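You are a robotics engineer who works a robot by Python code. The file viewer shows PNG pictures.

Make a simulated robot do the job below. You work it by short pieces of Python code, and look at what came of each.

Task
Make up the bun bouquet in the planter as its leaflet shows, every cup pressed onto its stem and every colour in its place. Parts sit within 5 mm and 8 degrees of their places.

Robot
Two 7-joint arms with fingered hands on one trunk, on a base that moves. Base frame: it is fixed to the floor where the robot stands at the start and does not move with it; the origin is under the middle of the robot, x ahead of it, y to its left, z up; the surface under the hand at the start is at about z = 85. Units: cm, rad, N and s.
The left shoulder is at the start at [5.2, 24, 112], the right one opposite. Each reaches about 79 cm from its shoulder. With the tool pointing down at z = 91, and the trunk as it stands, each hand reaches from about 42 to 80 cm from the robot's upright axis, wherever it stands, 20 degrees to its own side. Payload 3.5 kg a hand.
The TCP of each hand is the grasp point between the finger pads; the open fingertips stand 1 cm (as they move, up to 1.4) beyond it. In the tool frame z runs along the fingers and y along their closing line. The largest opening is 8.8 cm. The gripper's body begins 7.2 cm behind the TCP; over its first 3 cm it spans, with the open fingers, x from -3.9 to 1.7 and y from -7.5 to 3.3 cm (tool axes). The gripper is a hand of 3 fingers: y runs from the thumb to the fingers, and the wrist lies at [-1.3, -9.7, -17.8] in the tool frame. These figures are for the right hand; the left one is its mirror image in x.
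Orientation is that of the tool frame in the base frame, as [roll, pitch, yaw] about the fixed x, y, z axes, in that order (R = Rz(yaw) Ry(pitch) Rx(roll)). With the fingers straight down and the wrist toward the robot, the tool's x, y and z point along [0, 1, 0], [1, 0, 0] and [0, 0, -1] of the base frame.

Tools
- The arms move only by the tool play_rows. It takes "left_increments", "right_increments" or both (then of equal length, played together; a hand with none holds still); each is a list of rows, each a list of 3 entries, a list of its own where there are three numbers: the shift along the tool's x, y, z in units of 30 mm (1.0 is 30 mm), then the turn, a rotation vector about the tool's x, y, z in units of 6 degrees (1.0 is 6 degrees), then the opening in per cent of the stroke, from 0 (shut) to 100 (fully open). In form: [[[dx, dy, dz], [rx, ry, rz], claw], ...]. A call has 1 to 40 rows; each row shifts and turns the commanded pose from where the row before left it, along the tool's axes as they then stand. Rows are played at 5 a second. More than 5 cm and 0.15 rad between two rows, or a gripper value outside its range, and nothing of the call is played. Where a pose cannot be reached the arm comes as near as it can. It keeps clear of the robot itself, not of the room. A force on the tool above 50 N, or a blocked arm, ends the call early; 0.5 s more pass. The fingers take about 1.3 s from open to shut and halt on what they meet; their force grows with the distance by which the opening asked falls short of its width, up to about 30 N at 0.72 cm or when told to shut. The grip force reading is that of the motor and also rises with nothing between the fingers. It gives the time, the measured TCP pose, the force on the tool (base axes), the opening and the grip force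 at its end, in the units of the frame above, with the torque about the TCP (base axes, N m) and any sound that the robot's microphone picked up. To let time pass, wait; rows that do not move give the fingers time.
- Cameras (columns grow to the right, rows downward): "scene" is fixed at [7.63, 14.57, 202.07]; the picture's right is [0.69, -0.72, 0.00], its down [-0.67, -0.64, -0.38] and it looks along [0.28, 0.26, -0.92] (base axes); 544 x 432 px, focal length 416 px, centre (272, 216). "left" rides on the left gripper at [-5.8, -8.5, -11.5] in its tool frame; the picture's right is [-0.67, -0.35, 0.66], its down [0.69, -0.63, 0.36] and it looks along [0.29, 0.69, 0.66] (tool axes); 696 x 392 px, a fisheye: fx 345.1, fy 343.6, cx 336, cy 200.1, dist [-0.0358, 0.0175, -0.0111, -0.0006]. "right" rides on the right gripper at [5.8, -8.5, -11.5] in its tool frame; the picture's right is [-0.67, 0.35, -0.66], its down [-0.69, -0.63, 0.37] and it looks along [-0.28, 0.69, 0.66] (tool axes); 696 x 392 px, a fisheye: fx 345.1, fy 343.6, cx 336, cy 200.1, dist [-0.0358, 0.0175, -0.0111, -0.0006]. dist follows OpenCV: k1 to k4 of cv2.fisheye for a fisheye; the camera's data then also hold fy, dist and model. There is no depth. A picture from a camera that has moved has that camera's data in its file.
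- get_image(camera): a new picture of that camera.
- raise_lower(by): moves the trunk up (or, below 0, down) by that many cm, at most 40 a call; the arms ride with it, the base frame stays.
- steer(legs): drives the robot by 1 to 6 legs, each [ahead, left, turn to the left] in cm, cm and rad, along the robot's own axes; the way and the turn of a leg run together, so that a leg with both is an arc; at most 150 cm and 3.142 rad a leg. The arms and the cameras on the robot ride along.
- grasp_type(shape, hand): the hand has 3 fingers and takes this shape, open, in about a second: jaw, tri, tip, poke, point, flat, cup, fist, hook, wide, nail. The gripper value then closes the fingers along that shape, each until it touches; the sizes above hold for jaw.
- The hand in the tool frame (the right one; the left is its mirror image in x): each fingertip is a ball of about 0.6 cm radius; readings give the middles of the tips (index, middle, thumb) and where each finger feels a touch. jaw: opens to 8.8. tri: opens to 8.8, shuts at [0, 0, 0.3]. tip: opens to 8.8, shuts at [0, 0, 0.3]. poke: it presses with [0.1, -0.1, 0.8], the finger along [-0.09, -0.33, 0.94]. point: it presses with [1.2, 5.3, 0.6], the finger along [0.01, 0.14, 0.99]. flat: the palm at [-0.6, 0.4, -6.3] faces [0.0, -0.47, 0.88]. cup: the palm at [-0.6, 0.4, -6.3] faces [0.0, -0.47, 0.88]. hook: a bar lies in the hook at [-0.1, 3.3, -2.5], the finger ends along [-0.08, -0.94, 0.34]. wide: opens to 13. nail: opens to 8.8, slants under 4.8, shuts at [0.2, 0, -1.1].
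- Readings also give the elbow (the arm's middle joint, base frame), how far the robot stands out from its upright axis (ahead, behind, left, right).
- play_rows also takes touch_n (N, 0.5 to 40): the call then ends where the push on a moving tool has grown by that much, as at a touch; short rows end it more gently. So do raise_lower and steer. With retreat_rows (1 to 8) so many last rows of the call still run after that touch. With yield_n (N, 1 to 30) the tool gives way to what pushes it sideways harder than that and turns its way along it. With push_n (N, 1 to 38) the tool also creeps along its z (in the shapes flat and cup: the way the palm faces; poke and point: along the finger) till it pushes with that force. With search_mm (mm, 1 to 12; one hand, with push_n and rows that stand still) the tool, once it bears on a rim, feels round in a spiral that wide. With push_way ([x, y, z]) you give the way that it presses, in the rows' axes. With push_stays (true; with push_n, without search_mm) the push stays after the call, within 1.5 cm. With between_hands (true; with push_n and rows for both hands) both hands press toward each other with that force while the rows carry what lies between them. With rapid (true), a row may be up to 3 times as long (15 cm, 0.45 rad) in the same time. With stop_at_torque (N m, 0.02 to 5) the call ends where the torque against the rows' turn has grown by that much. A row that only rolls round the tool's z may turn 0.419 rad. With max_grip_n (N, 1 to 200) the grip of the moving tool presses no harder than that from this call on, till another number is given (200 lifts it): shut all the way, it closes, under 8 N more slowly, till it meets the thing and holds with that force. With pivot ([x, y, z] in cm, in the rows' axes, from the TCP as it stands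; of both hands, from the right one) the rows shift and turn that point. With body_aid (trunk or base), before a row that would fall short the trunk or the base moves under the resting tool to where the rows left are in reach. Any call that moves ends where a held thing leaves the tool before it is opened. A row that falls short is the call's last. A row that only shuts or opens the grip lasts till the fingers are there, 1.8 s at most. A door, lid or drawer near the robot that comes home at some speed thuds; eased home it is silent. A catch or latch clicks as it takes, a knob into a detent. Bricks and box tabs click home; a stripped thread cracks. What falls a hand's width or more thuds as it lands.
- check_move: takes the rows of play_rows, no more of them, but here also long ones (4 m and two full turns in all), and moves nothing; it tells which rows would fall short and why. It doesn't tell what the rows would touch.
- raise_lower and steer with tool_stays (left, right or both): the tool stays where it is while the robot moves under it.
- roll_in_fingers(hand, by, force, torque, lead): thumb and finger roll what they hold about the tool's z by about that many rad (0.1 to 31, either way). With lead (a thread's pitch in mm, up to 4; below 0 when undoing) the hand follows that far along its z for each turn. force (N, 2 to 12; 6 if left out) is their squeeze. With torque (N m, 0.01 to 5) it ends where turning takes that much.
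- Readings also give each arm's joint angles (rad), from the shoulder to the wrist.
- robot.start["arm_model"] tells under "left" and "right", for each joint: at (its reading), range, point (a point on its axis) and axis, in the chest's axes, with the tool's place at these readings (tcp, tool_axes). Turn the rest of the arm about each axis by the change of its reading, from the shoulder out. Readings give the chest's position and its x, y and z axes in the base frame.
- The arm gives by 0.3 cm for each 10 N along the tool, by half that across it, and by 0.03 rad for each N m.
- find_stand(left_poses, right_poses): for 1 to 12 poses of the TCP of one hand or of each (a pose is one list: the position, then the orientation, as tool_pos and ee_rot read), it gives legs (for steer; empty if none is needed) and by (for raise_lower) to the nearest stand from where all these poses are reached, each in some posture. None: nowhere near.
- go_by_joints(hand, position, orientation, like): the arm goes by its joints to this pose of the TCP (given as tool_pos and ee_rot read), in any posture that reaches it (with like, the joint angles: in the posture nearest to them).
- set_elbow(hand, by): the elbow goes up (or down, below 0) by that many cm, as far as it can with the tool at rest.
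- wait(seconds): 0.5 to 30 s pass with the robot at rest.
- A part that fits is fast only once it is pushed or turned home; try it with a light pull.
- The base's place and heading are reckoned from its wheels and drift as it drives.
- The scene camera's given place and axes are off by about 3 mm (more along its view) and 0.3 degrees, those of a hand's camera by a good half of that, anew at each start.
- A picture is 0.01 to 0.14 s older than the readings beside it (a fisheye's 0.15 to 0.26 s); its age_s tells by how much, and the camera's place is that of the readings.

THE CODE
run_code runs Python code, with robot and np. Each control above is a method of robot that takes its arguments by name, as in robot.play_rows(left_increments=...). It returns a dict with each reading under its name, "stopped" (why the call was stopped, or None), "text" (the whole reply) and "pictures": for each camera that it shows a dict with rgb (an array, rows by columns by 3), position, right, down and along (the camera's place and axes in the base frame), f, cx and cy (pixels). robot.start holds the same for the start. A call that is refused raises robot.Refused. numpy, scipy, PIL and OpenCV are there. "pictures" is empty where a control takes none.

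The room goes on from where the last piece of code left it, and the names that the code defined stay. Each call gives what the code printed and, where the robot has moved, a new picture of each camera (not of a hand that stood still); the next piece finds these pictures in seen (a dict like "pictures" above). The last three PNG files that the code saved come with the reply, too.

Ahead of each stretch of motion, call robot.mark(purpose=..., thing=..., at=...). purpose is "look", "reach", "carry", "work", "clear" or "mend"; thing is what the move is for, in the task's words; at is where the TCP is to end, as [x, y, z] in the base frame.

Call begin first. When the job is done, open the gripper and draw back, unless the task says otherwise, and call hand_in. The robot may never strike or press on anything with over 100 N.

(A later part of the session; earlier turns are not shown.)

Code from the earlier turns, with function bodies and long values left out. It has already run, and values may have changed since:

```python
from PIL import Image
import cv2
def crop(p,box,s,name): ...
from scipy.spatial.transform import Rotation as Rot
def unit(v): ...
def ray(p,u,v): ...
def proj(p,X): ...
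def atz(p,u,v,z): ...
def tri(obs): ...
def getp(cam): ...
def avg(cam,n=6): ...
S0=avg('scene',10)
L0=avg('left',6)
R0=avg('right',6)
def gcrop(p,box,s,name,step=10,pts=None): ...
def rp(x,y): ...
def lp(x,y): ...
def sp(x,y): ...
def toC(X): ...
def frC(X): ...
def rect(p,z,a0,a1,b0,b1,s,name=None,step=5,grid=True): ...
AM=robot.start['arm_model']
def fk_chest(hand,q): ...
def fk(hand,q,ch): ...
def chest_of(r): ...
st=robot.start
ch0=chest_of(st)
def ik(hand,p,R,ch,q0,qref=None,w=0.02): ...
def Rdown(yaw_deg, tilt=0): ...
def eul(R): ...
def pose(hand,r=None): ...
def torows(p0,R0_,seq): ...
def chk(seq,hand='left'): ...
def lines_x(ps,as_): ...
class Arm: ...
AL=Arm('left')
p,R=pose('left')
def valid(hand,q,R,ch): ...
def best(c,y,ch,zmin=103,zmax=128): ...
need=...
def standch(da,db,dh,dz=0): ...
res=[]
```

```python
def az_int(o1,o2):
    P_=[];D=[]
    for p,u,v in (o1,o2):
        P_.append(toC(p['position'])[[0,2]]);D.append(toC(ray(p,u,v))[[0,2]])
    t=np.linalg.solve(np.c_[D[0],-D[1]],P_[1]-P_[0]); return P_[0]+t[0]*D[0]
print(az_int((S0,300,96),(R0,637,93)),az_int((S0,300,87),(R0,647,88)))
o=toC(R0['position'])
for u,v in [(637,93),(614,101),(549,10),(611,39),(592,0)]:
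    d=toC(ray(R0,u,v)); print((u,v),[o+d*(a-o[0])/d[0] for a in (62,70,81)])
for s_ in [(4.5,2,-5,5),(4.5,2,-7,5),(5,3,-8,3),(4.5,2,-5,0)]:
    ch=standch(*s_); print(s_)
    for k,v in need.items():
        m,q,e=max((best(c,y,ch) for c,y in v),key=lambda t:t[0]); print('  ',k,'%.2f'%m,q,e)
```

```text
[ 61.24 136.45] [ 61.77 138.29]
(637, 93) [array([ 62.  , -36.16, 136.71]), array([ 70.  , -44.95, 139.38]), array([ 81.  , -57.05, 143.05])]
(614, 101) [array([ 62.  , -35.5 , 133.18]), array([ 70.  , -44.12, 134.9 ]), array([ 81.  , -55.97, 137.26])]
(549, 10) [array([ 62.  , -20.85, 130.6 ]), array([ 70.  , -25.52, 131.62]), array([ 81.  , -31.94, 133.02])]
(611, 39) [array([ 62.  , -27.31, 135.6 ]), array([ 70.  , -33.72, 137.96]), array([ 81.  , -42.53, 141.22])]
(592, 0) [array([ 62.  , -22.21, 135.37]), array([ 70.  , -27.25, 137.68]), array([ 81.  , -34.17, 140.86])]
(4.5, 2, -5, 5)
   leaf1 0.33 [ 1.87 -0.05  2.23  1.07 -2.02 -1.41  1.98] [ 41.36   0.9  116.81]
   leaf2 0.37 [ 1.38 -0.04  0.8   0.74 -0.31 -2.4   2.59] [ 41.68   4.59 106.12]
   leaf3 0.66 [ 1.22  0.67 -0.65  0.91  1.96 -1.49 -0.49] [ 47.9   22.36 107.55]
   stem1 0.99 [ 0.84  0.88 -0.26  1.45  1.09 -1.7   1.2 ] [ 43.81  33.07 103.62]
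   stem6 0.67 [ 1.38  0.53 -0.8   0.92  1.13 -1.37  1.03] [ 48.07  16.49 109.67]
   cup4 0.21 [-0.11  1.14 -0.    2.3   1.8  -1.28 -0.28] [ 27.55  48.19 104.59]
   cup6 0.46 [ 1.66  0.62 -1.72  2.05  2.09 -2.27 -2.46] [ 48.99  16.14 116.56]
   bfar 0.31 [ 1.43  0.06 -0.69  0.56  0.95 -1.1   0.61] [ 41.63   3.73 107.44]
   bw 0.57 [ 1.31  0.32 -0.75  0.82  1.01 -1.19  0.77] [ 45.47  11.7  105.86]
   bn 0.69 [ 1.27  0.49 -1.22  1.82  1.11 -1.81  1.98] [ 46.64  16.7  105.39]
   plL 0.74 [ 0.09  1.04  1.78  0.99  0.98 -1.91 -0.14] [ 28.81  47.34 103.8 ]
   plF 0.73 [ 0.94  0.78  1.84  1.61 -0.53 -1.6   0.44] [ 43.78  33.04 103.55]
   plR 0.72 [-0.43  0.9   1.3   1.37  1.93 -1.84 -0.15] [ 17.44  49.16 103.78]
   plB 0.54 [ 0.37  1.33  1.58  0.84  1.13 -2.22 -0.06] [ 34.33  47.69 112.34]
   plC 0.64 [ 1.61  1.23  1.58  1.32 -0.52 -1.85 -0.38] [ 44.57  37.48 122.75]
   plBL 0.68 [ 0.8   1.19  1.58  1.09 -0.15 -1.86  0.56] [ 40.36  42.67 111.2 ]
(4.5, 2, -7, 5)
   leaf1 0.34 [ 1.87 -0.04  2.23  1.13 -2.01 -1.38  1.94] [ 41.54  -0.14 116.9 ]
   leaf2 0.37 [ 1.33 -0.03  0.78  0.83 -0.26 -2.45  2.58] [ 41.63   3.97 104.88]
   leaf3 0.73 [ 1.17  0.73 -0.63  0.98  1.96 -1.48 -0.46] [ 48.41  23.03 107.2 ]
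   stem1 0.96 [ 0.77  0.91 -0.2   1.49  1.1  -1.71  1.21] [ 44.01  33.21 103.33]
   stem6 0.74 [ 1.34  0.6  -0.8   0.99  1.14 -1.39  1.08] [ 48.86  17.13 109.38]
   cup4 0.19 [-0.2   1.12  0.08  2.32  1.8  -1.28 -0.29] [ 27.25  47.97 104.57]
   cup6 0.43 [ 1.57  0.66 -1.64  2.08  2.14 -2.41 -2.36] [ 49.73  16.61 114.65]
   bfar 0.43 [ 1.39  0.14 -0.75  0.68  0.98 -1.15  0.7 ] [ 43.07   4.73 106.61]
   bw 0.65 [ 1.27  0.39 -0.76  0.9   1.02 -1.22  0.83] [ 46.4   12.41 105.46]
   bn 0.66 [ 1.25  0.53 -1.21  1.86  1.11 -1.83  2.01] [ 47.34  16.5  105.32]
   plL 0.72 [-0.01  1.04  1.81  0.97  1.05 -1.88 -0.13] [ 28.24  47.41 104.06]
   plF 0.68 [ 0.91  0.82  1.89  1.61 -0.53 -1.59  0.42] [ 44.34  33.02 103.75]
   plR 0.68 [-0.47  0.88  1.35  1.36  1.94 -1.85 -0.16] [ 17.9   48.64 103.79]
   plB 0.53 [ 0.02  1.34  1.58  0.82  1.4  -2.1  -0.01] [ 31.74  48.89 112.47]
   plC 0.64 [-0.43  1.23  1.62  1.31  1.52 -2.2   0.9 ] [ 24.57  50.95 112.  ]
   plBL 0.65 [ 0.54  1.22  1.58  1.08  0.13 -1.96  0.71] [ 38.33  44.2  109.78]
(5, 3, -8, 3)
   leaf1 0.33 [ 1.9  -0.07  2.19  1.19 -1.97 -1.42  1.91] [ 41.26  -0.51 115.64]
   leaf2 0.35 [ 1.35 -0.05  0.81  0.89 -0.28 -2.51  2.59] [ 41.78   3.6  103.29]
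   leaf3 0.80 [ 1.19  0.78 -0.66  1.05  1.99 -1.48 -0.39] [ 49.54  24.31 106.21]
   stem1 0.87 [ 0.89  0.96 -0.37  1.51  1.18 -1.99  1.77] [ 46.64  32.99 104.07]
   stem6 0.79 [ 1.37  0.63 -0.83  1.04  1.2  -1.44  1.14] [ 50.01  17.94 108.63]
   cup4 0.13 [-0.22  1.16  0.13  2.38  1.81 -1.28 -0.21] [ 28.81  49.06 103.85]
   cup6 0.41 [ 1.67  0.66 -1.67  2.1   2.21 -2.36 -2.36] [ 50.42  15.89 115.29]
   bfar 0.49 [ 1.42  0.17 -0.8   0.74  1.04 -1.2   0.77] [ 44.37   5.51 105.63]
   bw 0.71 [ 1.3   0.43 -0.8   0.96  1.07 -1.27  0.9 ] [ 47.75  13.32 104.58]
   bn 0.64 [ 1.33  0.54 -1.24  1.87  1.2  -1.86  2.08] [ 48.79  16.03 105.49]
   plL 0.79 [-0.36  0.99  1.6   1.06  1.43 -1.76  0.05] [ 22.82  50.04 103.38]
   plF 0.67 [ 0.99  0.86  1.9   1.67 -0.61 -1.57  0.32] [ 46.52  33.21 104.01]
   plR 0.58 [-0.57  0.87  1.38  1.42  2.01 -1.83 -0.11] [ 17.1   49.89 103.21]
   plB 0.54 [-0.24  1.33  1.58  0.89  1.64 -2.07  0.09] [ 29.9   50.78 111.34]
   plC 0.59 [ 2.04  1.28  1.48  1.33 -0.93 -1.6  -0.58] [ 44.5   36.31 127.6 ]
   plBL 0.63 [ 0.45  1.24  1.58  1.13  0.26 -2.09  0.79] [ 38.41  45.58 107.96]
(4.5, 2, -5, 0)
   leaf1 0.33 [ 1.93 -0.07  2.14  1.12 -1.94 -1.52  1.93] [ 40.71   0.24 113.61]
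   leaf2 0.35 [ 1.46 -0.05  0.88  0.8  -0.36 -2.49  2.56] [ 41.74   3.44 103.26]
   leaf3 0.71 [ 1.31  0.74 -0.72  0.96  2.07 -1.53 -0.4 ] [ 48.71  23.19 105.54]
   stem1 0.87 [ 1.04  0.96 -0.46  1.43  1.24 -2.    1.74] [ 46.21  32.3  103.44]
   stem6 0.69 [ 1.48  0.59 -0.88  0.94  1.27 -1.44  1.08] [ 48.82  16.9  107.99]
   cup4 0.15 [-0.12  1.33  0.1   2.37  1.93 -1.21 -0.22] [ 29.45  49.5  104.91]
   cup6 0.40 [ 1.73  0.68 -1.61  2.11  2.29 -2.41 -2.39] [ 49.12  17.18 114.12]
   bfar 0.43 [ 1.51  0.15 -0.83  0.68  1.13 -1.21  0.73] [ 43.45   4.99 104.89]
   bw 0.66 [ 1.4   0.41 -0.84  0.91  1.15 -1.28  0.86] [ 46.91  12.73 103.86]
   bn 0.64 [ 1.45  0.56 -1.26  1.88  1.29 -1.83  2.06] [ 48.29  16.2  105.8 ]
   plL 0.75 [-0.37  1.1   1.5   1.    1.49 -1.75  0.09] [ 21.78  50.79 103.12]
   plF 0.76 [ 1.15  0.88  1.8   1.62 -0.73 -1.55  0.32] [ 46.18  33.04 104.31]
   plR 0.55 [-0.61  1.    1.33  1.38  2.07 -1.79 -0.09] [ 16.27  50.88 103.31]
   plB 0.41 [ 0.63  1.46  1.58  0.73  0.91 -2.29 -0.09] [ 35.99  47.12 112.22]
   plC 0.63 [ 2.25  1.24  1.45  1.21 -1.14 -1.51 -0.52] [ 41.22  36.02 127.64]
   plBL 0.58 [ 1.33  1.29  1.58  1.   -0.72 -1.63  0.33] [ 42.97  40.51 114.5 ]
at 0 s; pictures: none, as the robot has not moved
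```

```python
gcrop(R0,(300,240,560,392),4.5,'a.png')
for u,v in [(385,330),(430,305),(470,345),(492,370),(485,335)]:
    print((u,v),[toC(atz(R0,u,v,z)) for z in (0,40,80)])
ch=standch(4.5,2,-6,5)
for c,y in [((70,14,91),90),((70,5,91),90),((70,5,91),70)]:
    q,el,mg=AL.sols(frC(c),Rdown(y),ch,24); print(c,y)
    for i in range(24):
        if mg[i]>-.3: print('   ',q[i],toC(el[i]),'%.2f'%mg[i],valid('left',q[i],Rdown(y),ch))
```

```text
(385, 330) [array([  80.72, -143.31,    0.  ]), array([ 65.45, -99.22,  40.  ]), array([ 50.19, -55.14,  80.  ])]
(430, 305) [array([ 107.85, -186.22,    0.  ]), array([  84.03, -128.6 ,   40.  ]), array([ 60.21, -70.98,  80.  ])]
(470, 345) [array([  89.37, -243.97,    0.  ]), array([  71.38, -168.13,   40.  ]), array([ 53.39, -92.29,  80.  ])]
(492, 370) [array([  72.81, -286.98,    0.  ]), array([  60.04, -197.57,   40.  ]), array([  47.27, -108.17,   80.  ])]
(485, 335) [array([ 102.62, -272.02,    0.  ]), array([  80.45, -187.34,   40.  ]), array([  58.28, -102.65,   80.  ])]
(70, 14, 91) 90
    [ 1.16  0.73 -0.68  1.1   2.16 -3.14 -2.47] [ 47.88  23.96 106.8 ] -0.28 False
    [ 1.26  0.82 -0.95  1.1   2.11 -2.8  -2.68] [ 48.76  24.92 110.01] 0.06 True
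    [ 1.4   0.88 -1.25  1.1   2.1  -2.49 -2.85] [ 49.39  25.03 113.42] 0.15 True
    [ 1.56  0.9  -1.57  1.1   2.16 -2.24 -2.98] [ 49.71  24.29 116.78] 0.02 True
    [ 1.71  0.88 -1.88  1.1   2.25 -2.02 -3.09] [ 49.72  22.75 119.89] -0.09 True
    [ 1.85  0.82 -2.18  1.1   2.37 -1.82  3.07] [ 49.4   20.51 122.51] -0.07 True
    [ 1.96  0.73 -2.45  1.1   2.52 -1.64  2.94] [ 48.77  17.73 124.48] 0.06 True
    [ 2.03  0.62 -2.71  1.1   2.69 -1.48  2.8 ] [ 47.89  14.6  125.66] -0.14 True
    [ 2.01  0.12  2.65  1.1  -2.53 -1.26  2.15] [ 43.15   2.84 121.76] -0.08 True
    [ 1.93  0.01  2.4   1.1  -2.22 -1.33  2.02] [ 42.07   1.1  118.96] 0.16 True
    [ 1.83 -0.07  2.14  1.1  -1.92 -1.44  1.94] [ 41.18   0.14 115.75] 0.33 True
    [ 1.7  -0.13  1.86  1.1  -1.61 -1.59  1.91] [ 40.55   0.03 112.35] 0.27 True
    [ 1.56 -0.15  1.58  1.1  -1.31 -1.76  1.92] [ 40.23   0.77 108.98] 0.26 True
    [ 1.41 -0.13  1.29  1.1  -1.   -1.96  1.99] [ 40.22   2.31 105.88] 0.27 True
    [ 1.28 -0.07  1.01  1.1  -0.65 -2.17  2.12] [ 40.54   4.55 103.25] 0.33 True
    [ 1.18  0.01  0.75  1.1  -0.27 -2.41  2.32] [ 41.17   7.33 101.29] 0.41 True
    [ 1.1   0.12  0.5   1.1   0.21 -2.7   2.62] [ 42.05  10.46 100.11] 0.17 True
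    [ 1.05  0.24  0.27  1.1   0.9  -3.14 -3.13] [43.13 13.74 99.8 ] -0.28 True
    [ 1.03  0.37  0.04  1.1   1.2  -3.14 -2.98] [ 44.34  16.93 100.38] -0.28 False
    [ 1.04  0.5  -0.18  1.1   1.53 -3.14 -2.81] [ 45.59  19.83 101.82] -0.28 False
    [ 1.08  0.62 -0.42  1.1   1.85 -3.14 -2.63] [ 46.79  22.22 104.01] -0.28 False
(70, 5, 91) 90
    [ 1.34  0.48 -0.71  0.78  2.09 -3.14 -2.46] [ 47.73  14.89 108.24] -0.28 True
    [ 1.41  0.55 -0.97  0.78  2.01 -2.76 -2.73] [ 48.46  15.6  110.32] 0.10 True
    [ 1.5   0.59 -1.24  0.78  2.09 -2.54 -2.85] [ 48.95  15.78 112.58] 0.16 True
    [ 1.59  0.61 -1.51  0.78  2.2  -2.35 -2.95] [ 49.15  15.42 114.86] 0.05 True
    [ 1.69  0.6  -1.79  0.78  2.33 -2.17 -3.05] [ 49.06  14.56 117.01] -0.05 True
    [ 1.78  0.56 -2.06  0.78  2.48 -2.01  3.13] [ 48.69  13.24 118.88] -0.13 True
    [ 1.86  0.51 -2.32  0.78  2.64 -1.87  3.02] [ 48.05  11.55 120.34] -0.02 True
    [ 1.92  0.44 -2.57  0.78  2.83 -1.75  2.91] [ 47.2    9.62 121.29] -0.01 True
    [ 1.96  0.35 -2.82  0.78  3.04 -1.66  2.79] [ 46.19   7.58 121.67] -0.26 True
    [ 1.95  0.07  2.72  0.78 -2.48 -1.57  2.44] [ 42.9    2.11 119.33] -0.16 True
    [ 1.9  -0.01  2.46  0.78 -2.2  -1.62  2.36] [ 41.97   0.93 117.57] 0.10 True
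    [ 1.82 -0.07  2.2   0.78 -1.91 -1.69  2.3 ] [ 41.24   0.23 115.49] 0.33 True
    [ 1.73 -0.11  1.92  0.78 -1.62 -1.8   2.28] [ 40.75   0.04 113.23] 0.29 True
    [ 1.63 -0.13  1.63  0.78 -1.31 -1.93  2.29] [ 40.55   0.4  110.95] 0.27 True
    [ 1.53 -0.12  1.34  0.78 -1.   -2.08  2.34] [ 40.63   1.27 108.8 ] 0.28 True
    [ 1.43 -0.09  1.06  0.78 -0.66 -2.24  2.44] [ 41.01   2.59 106.93] 0.31 True
    [ 1.35 -0.03  0.79  0.78 -0.29 -2.42  2.59] [ 41.64   4.27 105.47] 0.37 True
    [ 1.29  0.04  0.53  0.78  0.13 -2.63  2.8 ] [ 42.5    6.2  104.52] 0.20 True
    [ 1.25  0.13  0.27  0.78  0.62 -2.87  3.09] [ 43.51   8.25 104.14] -0.09 True
    [ 1.24  0.22  0.03  0.78  1.18 -3.14 -2.82] [ 44.62  10.27 104.35] -0.28 True
    [ 1.25  0.32 -0.22  0.78  1.49 -3.14 -2.7 ] [ 45.74  12.14 105.15] -0.28 False
    [ 1.28  0.41 -0.46  0.78  1.79 -3.14 -2.57] [ 46.8   13.71 106.48] -0.28 False
(70, 5, 91) 70
    [ 1.25  0.6  -0.78  1.08  1.74 -2.77 -3.01] [ 47.98  19.03 107.08] -0.01 True
    [ 1.36  0.68 -1.04  1.08  1.82 -2.54 -3.08] [ 48.97  19.78 110.24] -0.08 True
    [ 1.49  0.72 -1.32  1.08  1.91 -2.32  3.13] [ 49.57  19.75 113.59] -0.13 True
    [ 1.63  0.74 -1.61  1.08  2.01 -2.11  3.05] [ 49.75  18.94 116.88] -0.05 True
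    [ 1.77  0.71 -1.9   1.08  2.12 -1.91  2.97] [ 49.48  17.41 119.9 ] 0.03 True
    [ 1.89  0.65 -2.17  1.08  2.25 -1.71  2.87] [ 48.78  15.27 122.45] 0.13 True
    [ 1.99  0.57 -2.43  1.08  2.41 -1.54  2.76] [ 47.72  12.66 124.34] 0.14 True
    [ 2.06  0.46 -2.67  1.08  2.59 -1.38  2.63] [ 46.35   9.76 125.45] -0.11 True
    [ 2.06 -0.04  2.68  1.08 -2.58 -1.14  1.96] [ 39.88  -0.8  121.46] -0.11 True
    [ 1.98 -0.14  2.42  1.08 -2.25 -1.21  1.83] [ 38.57  -2.27 118.69] 0.14 True
    [ 1.87 -0.23  2.14  1.08 -1.93 -1.32  1.74] [ 37.58  -3.01 115.53] 0.18 True
    [ 1.73 -0.28  1.84  1.08 -1.63 -1.46  1.71] [ 36.98  -2.98 112.18] 0.12 True
    [ 1.58 -0.29  1.53  1.08 -1.33 -1.63  1.72] [ 36.81  -2.18 108.89] 0.11 True
    [ 1.43 -0.26  1.22  1.08 -1.02 -1.82  1.79] [ 37.08  -0.65 105.87] 0.14 True
    [ 1.3  -0.2   0.92  1.08 -0.7  -2.02  1.9 ] [ 37.77   1.49 103.32] 0.20 True
    [ 1.2  -0.11  0.65  1.08 -0.35 -2.23  2.06] [ 38.84   4.1  101.43] 0.29 True
    [ 1.13  0.    0.4   1.08  0.04 -2.45  2.29] [ 40.21   7.   100.32] 0.40 True
    [ 1.1   0.12  0.16  1.08  0.48 -2.67  2.57] [ 41.78  10.   100.06] 0.19 True
    [ 1.09  0.25 -0.07  1.08  0.98 -2.9   2.93] [ 43.47  12.89 100.68] -0.04 True
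    [ 1.12  0.38 -0.3   1.08  1.51 -3.14 -2.96] [ 45.13  15.46 102.13] -0.28 True
    [ 1.17  0.5  -0.53  1.08  1.7  -3.03 -2.91] [ 46.67  17.56 104.31] -0.17 True
at 0 s; pictures: a.png
```

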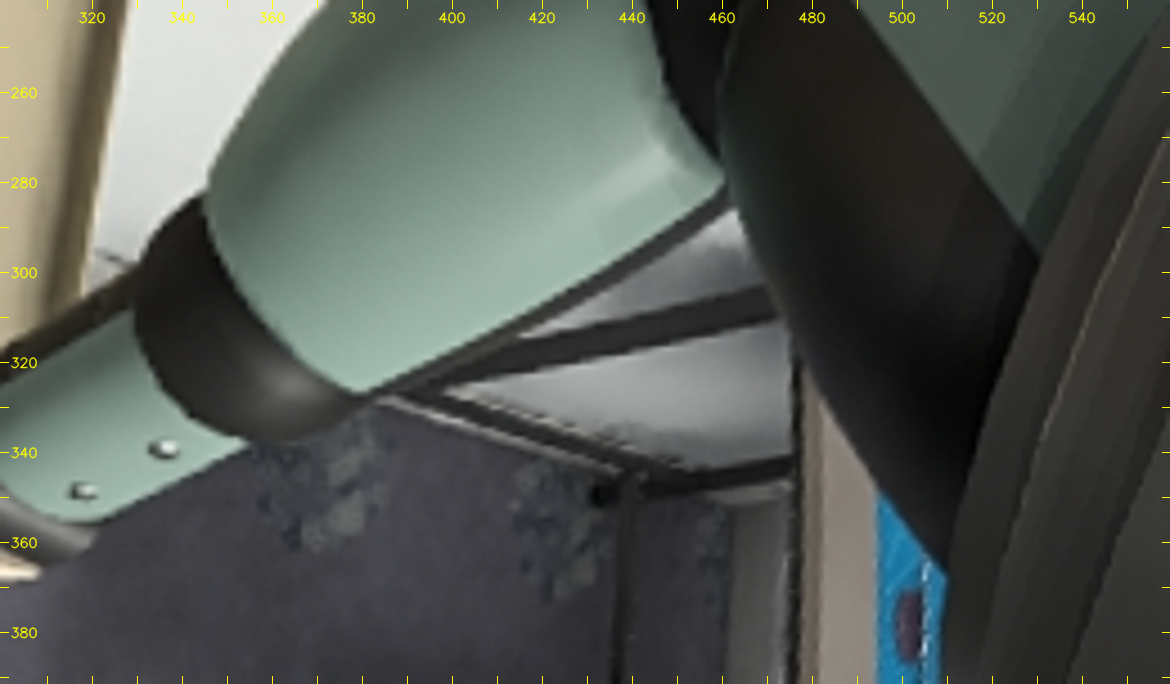

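```python
def show(r,hand='left'):
    p,R=pose(hand,r)
    y=toC(R[:,1]); z=toC(R[:,2])
    print('t',r['time'],'stopped:',r['stopped'],'| C',toC(p),'yaw %.1f'%np.degrees(np.arctan2(y[1],y[0])),'z',z,'F',toC(r[hand+'_force']),'T',toC(r[hand+'_wrist_torque']),'open',r[hand+'_opening'],'grip',r[hand+'_finger_force'])
    print('   q',np.array(r[hand+'_joint angles']),'elbow',toC(r[hand+'_elbow']),'tips',r[hand+'_fingertips'])
    known=('time','left_','right_','trunk','robot x','stands','chest','at ')
    for l in r['text'].split('\n'):
        if not l.startswith(known) or 'touch' in l: print('   >',l)
robot.mark(purpose='reach',thing='stand before the tray and the planter',at=[41,39,116])
last=robot.raise_lower(by=5); show(last); print(last['chest position'],last['chest axes'])
dch=np.array(last['chest position'])-ch0[0]; print(dch)
goal=frC([4,2,0])-np.array([dch[0],dch[1],0]); print(goal)
goal[0]=min(goal[0],5.0)
dh=np.radians(-9)
# chord of an arc leg lies at half the turn
leg=Rot.from_euler('z',-dh/2).apply(goal)
last=robot.steer(legs=[[float(leg[0]),float(leg[1]),float(dh)]]); print(last['text'])
```

```text
t 1.2 stopped: None | C [ 46.49  31.61 116.23] yaw -17.7 z [ 0.  0. -1.] F [-0.26  0.5  -0.7 ] T [-0.   -0.01  0.01] open 8.77 grip 0.1
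   q [-0.5   1.55  1.17  2.09  2.19 -1.76  0.96] elbow [ 17.25  51.17 120.15] tips [[-0.52, 4.94, 0.12], [0.86, 4.97, 0.31], [-0.01, -5.01, 0.15]]
[0.65, 0.24, 117.42] [[0.9936, -0.0002, -0.1132], [0.0, 1.0, -0.0018], [0.1132, 0.0018, 0.9936]]
[-1.8  -0.06  5.38]
[5.01 3.18 0.  ]
time: 2.9
left_tool_pos: [46.3, 41.21, 116.11]
left_ee_rot: [-3.14, -0.001, 1.412]
left_force: [0.0, 0.1, 0.5]
left_wrist_torque: [0.06, -0.01, 0.02]
left_opening: 8.77
left_finger_force: 0.0
left_shape: jaw
left_fingertips: [[-0.52, 4.94, 0.12], [0.86, 4.97, 0.31], [-0.01, -5.01, 0.15]]
left_joint angles: [-0.497, 1.553, 1.176, 2.093, 2.192, -1.768, 0.965]
left_elbow: [14.78, 56.47, 120.22]
right_tool_pos: [45.2, -2.57, 120.05]
right_ee_rot: [-3.14, 0.001, 1.413]
right_force: [-0.6, -0.2, 0.4]
right_wrist_torque: [0.03, -0.02, 0.01]
right_opening: 8.75
right_finger_force: 0.0
right_shape: jaw
right_fingertips: [[0.6, 4.94, 0.23], [-0.89, 4.99, 0.27], [0.01, -5.02, 0.08]]
right_joint angles: [2.407, 0.834, -1.539, 1.962, -1.979, 1.667, -2.007]
right_elbow: [26.76, -30.05, 141.34]
trunk travel left (down, up): [-25.1, 20.4]
robot x, y, heading: [5.31, 3.02, -0.158]
stands out: [47.0, 26.4, 60.9, 34.6]
chest position: [5.77, 3.14, 117.46]
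chest axes: [[0.9811, -0.1559, -0.1145], [0.1567, 0.9876, -0.0024], [0.1135, -0.0156, 0.9934]]
at 3 s; pictures: scene, right, left
```

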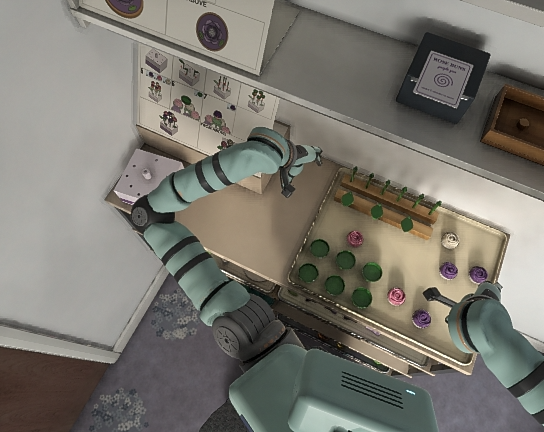

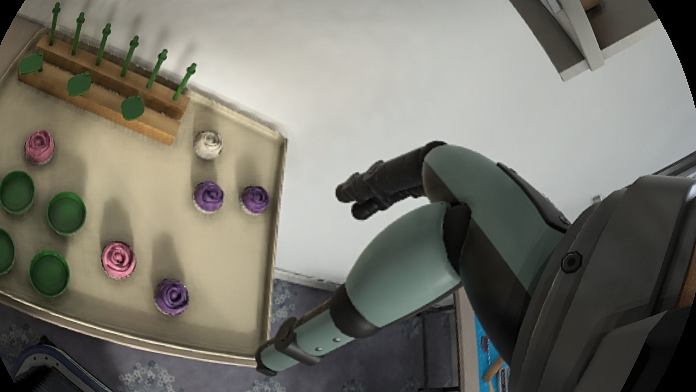

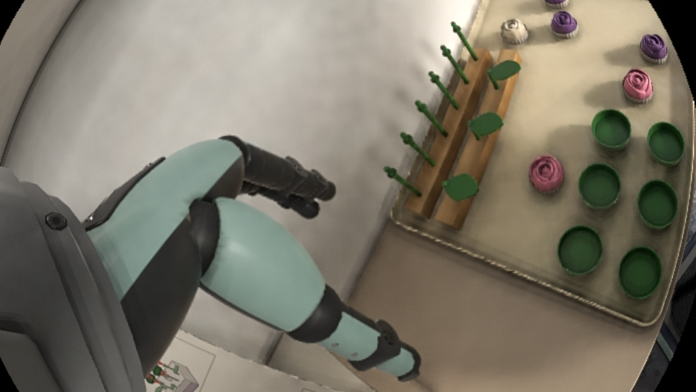

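```python
S1=avg('scene',6);L1=avg('left',4);R1=avg('right',4)
ch1=chest_of(last)
def camrel(pic,p,R):
    return R.T@(np.array(pic['position'])-p), R.T@np.stack([pic['right'],pic['down'],pic['along']],1)
CL=camrel(L1,*pose('left')); print(CL)
def vcam(p,R):
    c=dict(L1); c['position']=p+R@CL[0]; M=R@CL[1]; c['right'],c['down'],c['along']=M.T; return c
mask=np.zeros((392,696),np.uint8)
cv2.fillPoly(mask,[np.array([(0,168),(40,182),(88,218),(160,155),(230,133),(300,160),(338,190),(315,220),(255,205),(335,290),(400,325),(425,365),(410,385),(300,342),(200,288),(135,365),(135,392),(0,392)])],1)
def vis(c,X):
    uv=proj(c,X); ok=(uv[:,0]>3)&(uv[:,0]<692)&(uv[:,1]>3)&(uv[:,1]<388)&(np.hypot(uv[:,0]-336,uv[:,1]-200)<355)
    ii=np.clip(uv.astype(int),0,[695,391]); return ok&(mask[ii[:,1],ii[:,0]]==0)
LF=np.array([frC([60.3+t*11,b,96.7+t*27.6]) for t in np.linspace(0,1,5) for b in np.linspace(39.5,81,6)])
PL=np.array([frC([48.2+i,70.4+j,92.5]) for i in (-7,0,7) for j in (-7,0,7)])
out=[]
for a in (38,44,50):
  for b in (36,42,48,54):
    for z in (104,110,116):
      for yaw in range(0,91,15):
        for tilt in (0,15,30,45):
            c=vcam(frC([a,b,z]),Rdown(yaw,tilt)); v=vis(c,LF).mean(); w=vis(c,PL).mean()
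            out.append((v+.3*w,v,w,a,b,z,yaw,tilt,toC(c['position'])))
out.sort(key=lambda t:-t[0])
for o in out[:30]: print(o[1:])
r=robot.check_move(left_increments=[[[0,0,0],[0,0,0],100]]); print(r.keys())
```

```text
(array([ -5.89,  -8.47, -11.64]), array([[-0.67,  0.68,  0.28],
       [-0.35, -0.63,  0.7 ],
       [ 0.66,  0.37,  0.66]]))
(np.float64(0.9666666666666667), np.float64(1.0), 38, 36, 116, 60, 45, array([ 35.99,  20.74, 118.24]))
(np.float64(0.9), np.float64(1.0), 38, 42, 116, 60, 45, array([ 35.99,  26.74, 118.24]))
(np.float64(0.9), np.float64(1.0), 44, 36, 116, 75, 45, array([ 46.01,  20.74, 118.24]))
(np.float64(0.9666666666666667), np.float64(0.7777777777777778), 50, 36, 116, 75, 45, array([ 52.01,  20.74, 118.24]))
(np.float64(0.9666666666666667), np.float64(0.6666666666666666), 38, 36, 110, 45, 45, array([ 32.11,  21.78, 112.24]))
(np.float64(0.9), np.float64(0.8888888888888888), 38, 36, 110, 60, 45, array([ 35.99,  20.74, 112.24]))
(np.float64(1.0), np.float64(0.5555555555555556), 38, 36, 116, 45, 45, array([ 32.11,  21.78, 118.24]))
(np.float64(0.8666666666666667), np.float64(1.0), 38, 36, 116, 60, 30, array([ 36.52,  21.66, 121.85]))
(np.float64(0.8666666666666667), np.float64(1.0), 38, 36, 116, 75, 45, array([ 40.01,  20.74, 118.24]))
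(np.float64(0.9666666666666667), np.float64(0.6666666666666666), 44, 36, 116, 60, 45, array([ 41.99,  20.74, 118.24]))
(np.float64(0.9), np.float64(0.8888888888888888), 50, 36, 116, 75, 30, array([ 52.28,  21.77, 121.85]))
(np.float64(0.8666666666666667), np.float64(1.0), 50, 36, 116, 90, 45, array([ 55.89,  21.78, 118.24]))
(np.float64(0.9666666666666667), np.float64(0.5555555555555556), 38, 42, 116, 45, 45, array([ 32.11,  27.78, 118.24]))
(np.float64(0.8333333333333334), np.float64(1.0), 38, 42, 116, 60, 30, array([ 36.52,  27.66, 121.85]))
(np.float64(0.8333333333333334), np.float64(1.0), 44, 36, 110, 75, 45, array([ 46.01,  20.74, 112.24]))
(np.float64(0.9333333333333333), np.float64(0.6666666666666666), 44, 36, 116, 60, 30, array([ 42.52,  21.66, 121.85]))
(np.float64(0.9666666666666667), np.float64(0.5555555555555556), 50, 36, 110, 60, 45, array([ 47.99,  20.74, 112.24]))
(np.float64(0.8), np.float64(1.0), 38, 36, 104, 60, 45, array([ 35.99,  20.74, 106.24]))
(np.float64(0.9333333333333333), np.float64(0.5555555555555556), 38, 36, 116, 45, 30, array([ 32.86,  22.53, 121.85]))
(np.float64(0.9), np.float64(0.6666666666666666), 38, 42, 110, 45, 45, array([ 32.11,  27.78, 112.24]))
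(np.float64(0.9), np.float64(0.6666666666666666), 38, 42, 116, 45, 30, array([ 32.86,  28.53, 121.85]))
(np.float64(0.9), np.float64(0.6666666666666666), 38, 48, 116, 45, 45, array([ 32.11,  33.78, 118.24]))
(np.float64(0.9666666666666667), np.float64(0.4444444444444444), 38, 54, 116, 30, 45, array([ 28.63,  41.79, 118.24]))
(np.float64(0.9), np.float64(0.6666666666666666), 44, 36, 104, 60, 45, array([ 41.99,  20.74, 106.24]))
(np.float64(0.9), np.float64(0.6666666666666666), 44, 36, 110, 60, 45, array([ 41.99,  20.74, 112.24]))
(np.float64(0.9666666666666667), np.float64(0.4444444444444444), 44, 36, 116, 45, 45, array([ 38.11,  21.78, 118.24]))
(np.float64(0.8), np.float64(1.0), 44, 36, 116, 75, 30, array([ 46.28,  21.77, 121.85]))
(np.float64(0.9), np.float64(0.6666666666666666), 44, 42, 110, 60, 45, array([ 41.99,  26.74, 112.24]))
(np.float64(0.8), np.float64(1.0), 44, 42, 116, 60, 15, array([ 43.5 ,  29.36, 125.05]))
(np.float64(0.9), np.float64(0.6666666666666666), 44, 42, 116, 60, 45, array([ 41.99,  26.74, 118.24]))
dict_keys(['stopped', 'text', 'every row is in reach', 'left fingertips at the last pose, as now bent (base frame)', 'pictures'])
at 3 s; pictures: scene
```

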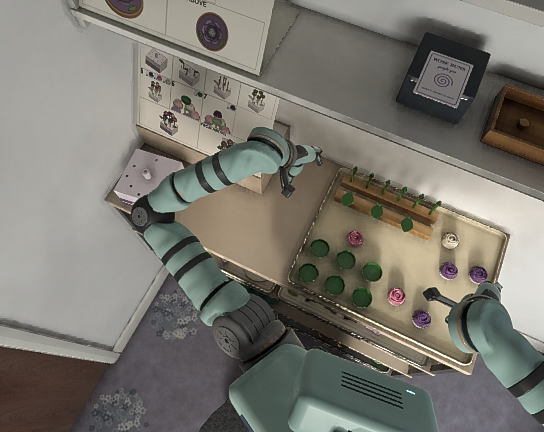

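```python
print(toC(ch1[1]@AL.S+ch1[0]))
out=[]
nL=frC(unit([-27.6,0,11]))
for a in (38,42,46,50,54):
  for b in (40,46,52,58,64):
    for z in (108,114,120):
      for yaw in range(0,76,15):
        for tilt in (15,30,45):
            c=vcam(frC([a,b,z]),Rdown(yaw,tilt)); v=vis(c,LF).mean(); w=vis(c,PL).mean()
            if v<.85: continue
            m=best((a,b,z),Rdown(yaw,tilt),ch1,100)[0]
            if m<.12: continue
            d=c['position']-LF; dn=np.linalg.norm(d,axis=1); res_=(345/dn*(d@nL/dn)).min()
            out.append((v+.1*w+.03*res_,v,w,res_,m,a,b,z,yaw,tilt,*toC(c['position'])))
out.sort(key=lambda t:-t[0])
for o in out[:20]: print(np.array(o[1:]))
from scipy.interpolate import PchipInterpolator, CubicSpline
from scipy.ndimage import gaussian_filter1d
def path(p0,R0_,c0,wps,v=4.0,w=0.135,blend=1.0,acc=2.5):
    """wps: (pos base, R, claw[, speed cm/row]); returns poses per row; corners are rounded, ends eased"""
    Ps=[p0];Rs=[R0_];Cs=[c0];T=[0.]
    for wp in wps:
        p,R,c=wp[:3]; vv=wp[3] if len(wp)>3 else v
        ang=np.linalg.norm(Rot.from_matrix(Rs[-1].T@R).as_rotvec())
        T.append(T[-1]+max(np.linalg.norm(p-Ps[-1])/vv,ang/w,abs(c-Cs[-1])/25,1e-3));Ps.append(np.array(p,float));Rs.append(R);Cs.append(c)
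    Q=Rot.from_matrix(np.array(Rs)).as_quat()
    for i in range(1,len(Q)):
        if Q[i]@Q[i-1]<0: Q[i]=-Q[i]
    dt=.05; tt=np.arange(-blend-dt,T[-1]+blend+2*dt,dt); tc=np.clip(tt,0,T[-1])
    from scipy.spatial.transform import Slerp
    Qd=Slerp(T,Rot.from_quat(Q))(tc).as_quat()
    for i in range(1,len(Qd)):
        if Qd[i]@Qd[i-1]<0: Qd[i]=-Qd[i]
    X=np.c_[np.array([np.interp(tc,T,np.array(Ps)[:,k]) for k in range(3)]).T,Qd,np.interp(tc,T,Cs)]
    n=max(int(round(blend/dt)),1); k=np.hanning(2*n+1); k/=k.sum()
    X=np.array([np.convolve(np.pad(x,n,'edge'),k,'valid') for x in X.T]).T
    N=int(np.ceil(T[-1]+1.2*blend-1e-6)); ts=np.linspace(-.6*blend,T[-1]+.6*blend,N+1)[1:]
    seq=[]
    for t in ts:
        x=np.array([np.interp(t,tt,xx) for xx in X.T]); seq.append((x[:3],Rot.from_quat(x[3:7]).as_matrix(),float(np.clip(x[7],0,100))))
    seq[-1]=(Ps[-1],Rs[-1],Cs[-1]); return seq
claw={'left':100.,'right':100.}
def W(c,y=None,cl=None,v=None):
    return (c,y,cl,v)
def mkseq(wps,hand='left',**k):
    p,R=pose(hand); L=[];Rp=R;cp=claw[hand]
    for wp in wps:
        c,y,cl,v=(list(wp)+[None]*3)[:4]
        Rp=Rp if y is None else (Rdown(y) if np.isscalar(y) else y); cp=cp if cl is None else cl
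        L.append((frC(c),Rp,cp) if v is None else (frC(c),Rp,cp,v))
    return p,R,path(p,R,claw[hand],L,**k)
def go(wps,hand='left',dry=False,pk={},quiet=False,**kw):
    global last
    p,R,seq=mkseq(wps,hand,**pk); rows=torows(p,R,seq)
    for i in range(0,len(rows),40):
        if i==0:
            t=robot.check_move(**{hand+'_increments':rows[:40]})['text'].split('\n')[0]
            if dry or 'every row' not in t:
                print(len(rows),'rows:',t); return None
        last=robot.play_rows(**{hand+'_increments':rows[i:i+40]},**kw)
        if last['stopped']: break
    claw[hand]=seq[-1][2]
    if not quiet: show(last,hand)
    return last
```

```text
[ 19.8   20.74 117.93]
[  0.9    0.67   4.53   0.35  38.    58.   120.    30.    30.    29.55  46.32 125.85]
[  0.9    0.67   4.44   0.37  42.    58.   120.    30.    30.    33.55  46.32 125.85]
[  0.87   0.67   5.43   0.5   38.    64.   120.    15.    30.    26.81  54.91 125.85]
[  0.9    0.33   5.17   0.53  38.    64.   120.    15.    45.    25.79  54.63 122.24]
[  0.9    0.44   4.79   0.49  38.    64.   114.    15.    45.    25.79  54.63 116.24]
[  0.9    0.56   3.94   0.14  38.    52.   120.    30.    30.    29.55  40.32 125.85]
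[  0.9    0.11   5.38   0.61  42.    64.   120.    15.    45.    29.79  54.63 122.24]
[  0.97   0.67   1.28   0.3   54.    40.   120.    75.    30.    56.28  25.77 125.85]
[  0.9    0.56   3.82   0.16  42.    52.   120.    30.    30.    33.55  40.32 125.85]
[  0.87   0.56   4.8    0.51  38.    58.   120.    15.    30.    26.81  48.91 125.85]
[  0.9    0.33   4.38   0.24  38.    58.   120.    30.    45.    28.63  45.79 122.24]
[  0.9    0.22   4.59   0.43  38.    58.   120.    15.    45.    25.79  48.63 122.24]
[  0.93   0.78   1.59   0.16  50.    40.   120.    75.    30.    52.28  25.77 125.85]
[  0.97   0.44   1.56   0.17  54.    40.   120.    60.    30.    52.52  25.66 125.85]
[  0.93   0.67   1.88   0.21  50.    40.   120.    60.    15.    49.5   27.36 129.05]
[  0.97   0.33   1.86   0.24  54.    46.   120.    60.    30.    52.52  31.66 125.85]
[  0.9    0.22   4.43   0.26  42.    58.   120.    30.    45.    32.63  45.79 122.24]
[  0.87   0.67   4.05   0.2   38.    58.   114.    30.    45.    28.63  45.79 116.24]
[  0.93   0.78   1.09   0.18  54.    40.   114.    75.    45.    56.01  24.74 116.24]
[  0.87   0.11   5.37   0.52  38.    64.   120.     0.    45.    23.78  58.11 122.24]
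at 3 s; pictures: none, as the robot has not moved
```

```python
def go2(wl,wr,**kw):
    global last
    pl,Rl,sl=mkseq(wl,'left'); pr,Rr,sr=mkseq(wr,'right'); n=max(len(sl),len(sr))
    sl+= [sl[-1]]*(n-len(sl)); sr+=[sr[-1]]*(n-len(sr))
    a=dict(left_increments=torows(pl,Rl,sl),right_increments=torows(pr,Rr,sr))
    t=robot.check_move(**a)['text']; 
    if 'every row' not in t: print(t); return
    last=robot.play_rows(**a,**kw); claw['left']=sl[-1][2]; claw['right']=sr[-1][2]; show(last);show(last,'right')
robot.mark(purpose='look',thing='the leaflet and the planter',at=list(map(float,frC((44,56,119)))))
go2([((44,56,119),Rdown(30,28),60)],[((35,-46,116),-15,100)])
L2=avg('left',6)
gcrop(L2,(0,0,696,392),2,'a.png',step=20)
```

```text
t 5.9 stopped: None | C [ 43.66  56.05 119.27] yaw 30.1 z [ 0.41  0.23 -0.88] F [0.44 0.07 0.  ] T [-0.03 -0.01  0.02] open 5.35 grip 0.0
   q [-0.5   0.84  1.82  2.21  1.72 -2.13  1.  ] elbow [ 17.59  48.54 103.93] tips [[-0.52, 3.17, 0.34], [0.87, 3.23, 0.26], [-0.01, -3.32, 0.28]]
   > left joints allow a turn about the tool's z of: [1.745, -1.222]
   > right joints allow a turn about the tool's z of: [5.934, 0.0]
t 5.9 stopped: None | C [ 34.95 -46.11 116.19] yaw -15.4 z [ 0.01  0.   -1.  ] F [-1.42 -0.18 -0.5 ] T [-0.05  0.01  0.  ] open 8.75 grip 0.1
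   q [ 2.08  1.69 -1.64  2.03 -1.84  1.27 -2.88] elbow [ -3.15 -49.81 131.42] tips [[0.6, 4.94, 0.23], [-0.89, 4.99, 0.27], [0.01, -5.02, 0.08]]
   > left joints allow a turn about the tool's z of: [1.745, -1.222]
   > right joints allow a turn about the tool's z of: [5.934, 0.0]
at 6 s; pictures: scene, right, left, a.png
```

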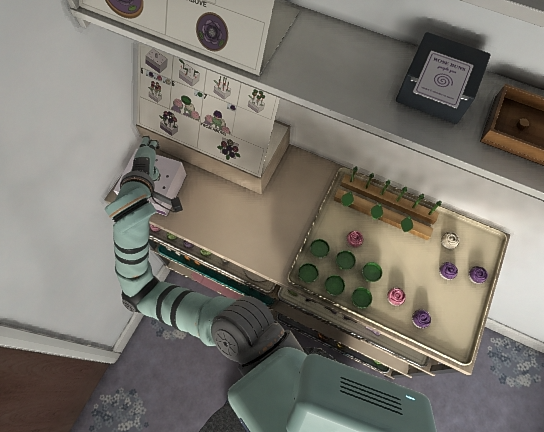

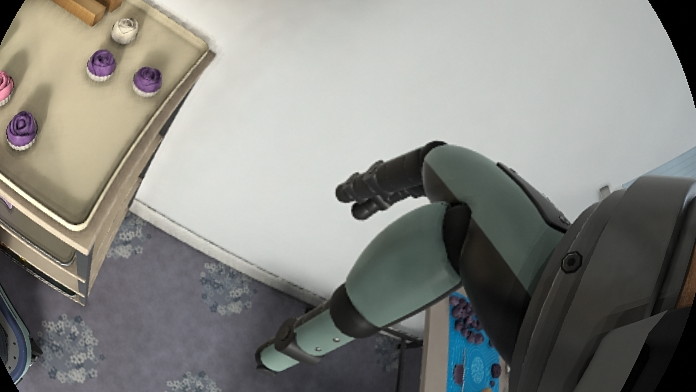

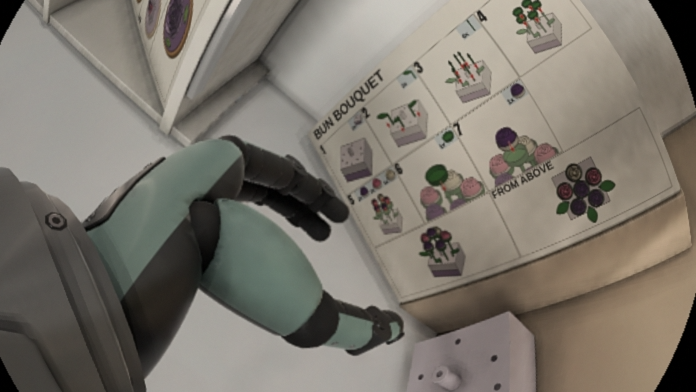

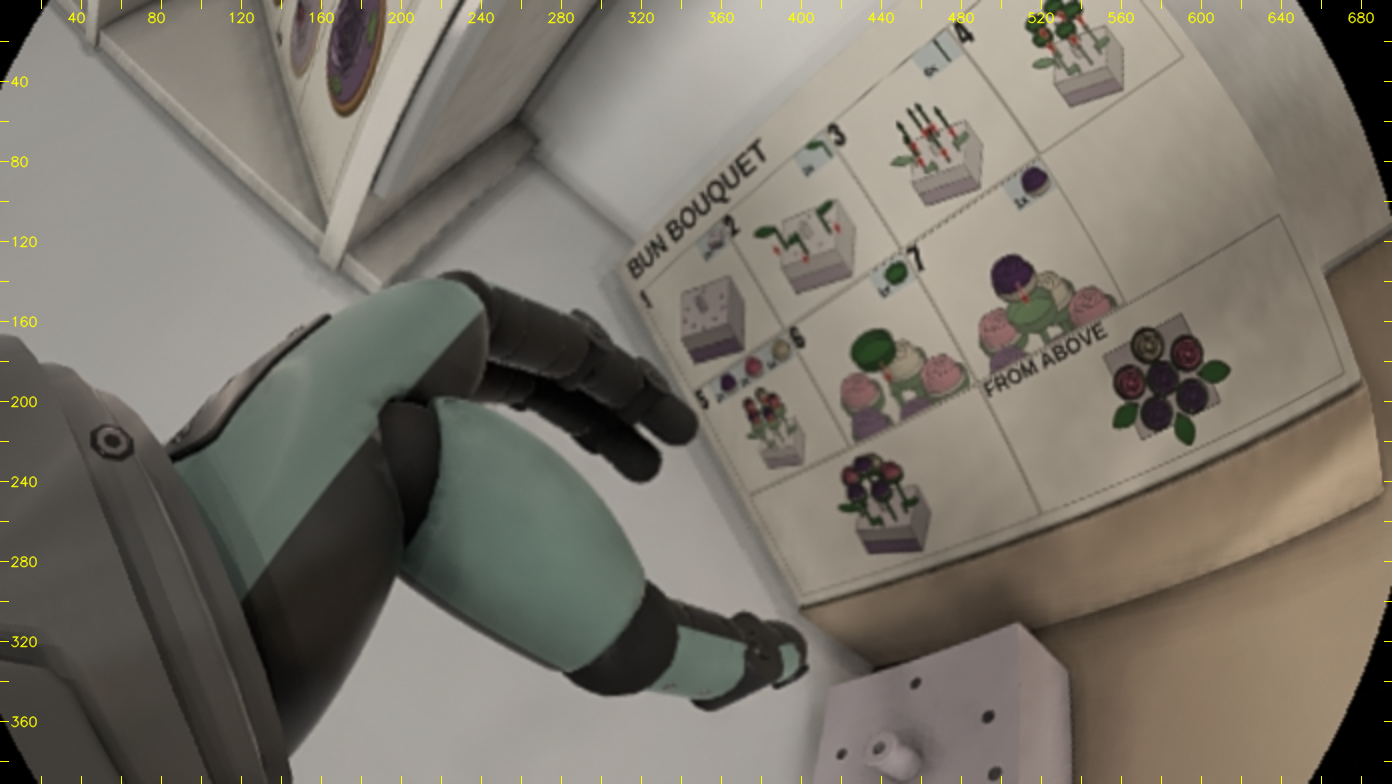

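```python
S2=avg('scene',6)
BL_,e1=tri([(L2,400,304),(S0,136.3,124.5)]);BR_,e2=tri([(L2,680,190),(S0,260.5,176.8)]);print(toC(BL_),toC(BR_),e1,e2)
M1,e=tri([(L2,561,150),(S0,235.5,135.5)]);print(toC(M1),e)
M2,e=tri([(L2,519,76),(S0,236.7,106.3)]);print(toC(M2),e)
ex=unit(BR_-BL_); ey=M2-BL_; ey=unit(ey-ex*(ex@ey)); print(toC(ey))
def rectp(p,o,ex,ey,x0,x1,y0,y1,s):
    xx,yy=np.meshgrid(x0+(np.arange(int((x1-x0)*s))+.5)/s,y1-(np.arange(int((y1-y0)*s))+.5)/s)
    uv=proj(p,o+xx[...,None]*ex+yy[...,None]*ey).astype(np.float32); return cv2.remap(p['rgb'],uv[...,0],uv[...,1],cv2.INTER_LANCZOS4)
im=rectp(L2,BL_,ex,ey,-1,43,-1,34,32); Image.fromarray(np.clip(im*1.3,0,255).astype(np.uint8)).save('a.png')
im=rectp(L2,BL_,ex,ey,25,38,0,12,80); Image.fromarray(np.clip(im*1.5,0,255).astype(np.uint8)).save('b.png')
gcrop(L2,(395,300,555,392),7,'c.png')
```

```text
[61.03 81.57 95.01] [60.64 39.02 96.17] [0.27 0.27] [0.15 0.15]
[ 65.86  49.55 103.88] [0.38 0.38]
[ 69.24  49.73 112.16] [0.17 0.17]
[0.46 0.02 0.89]
at 6 s; pictures: a.png, b.png, c.png
```

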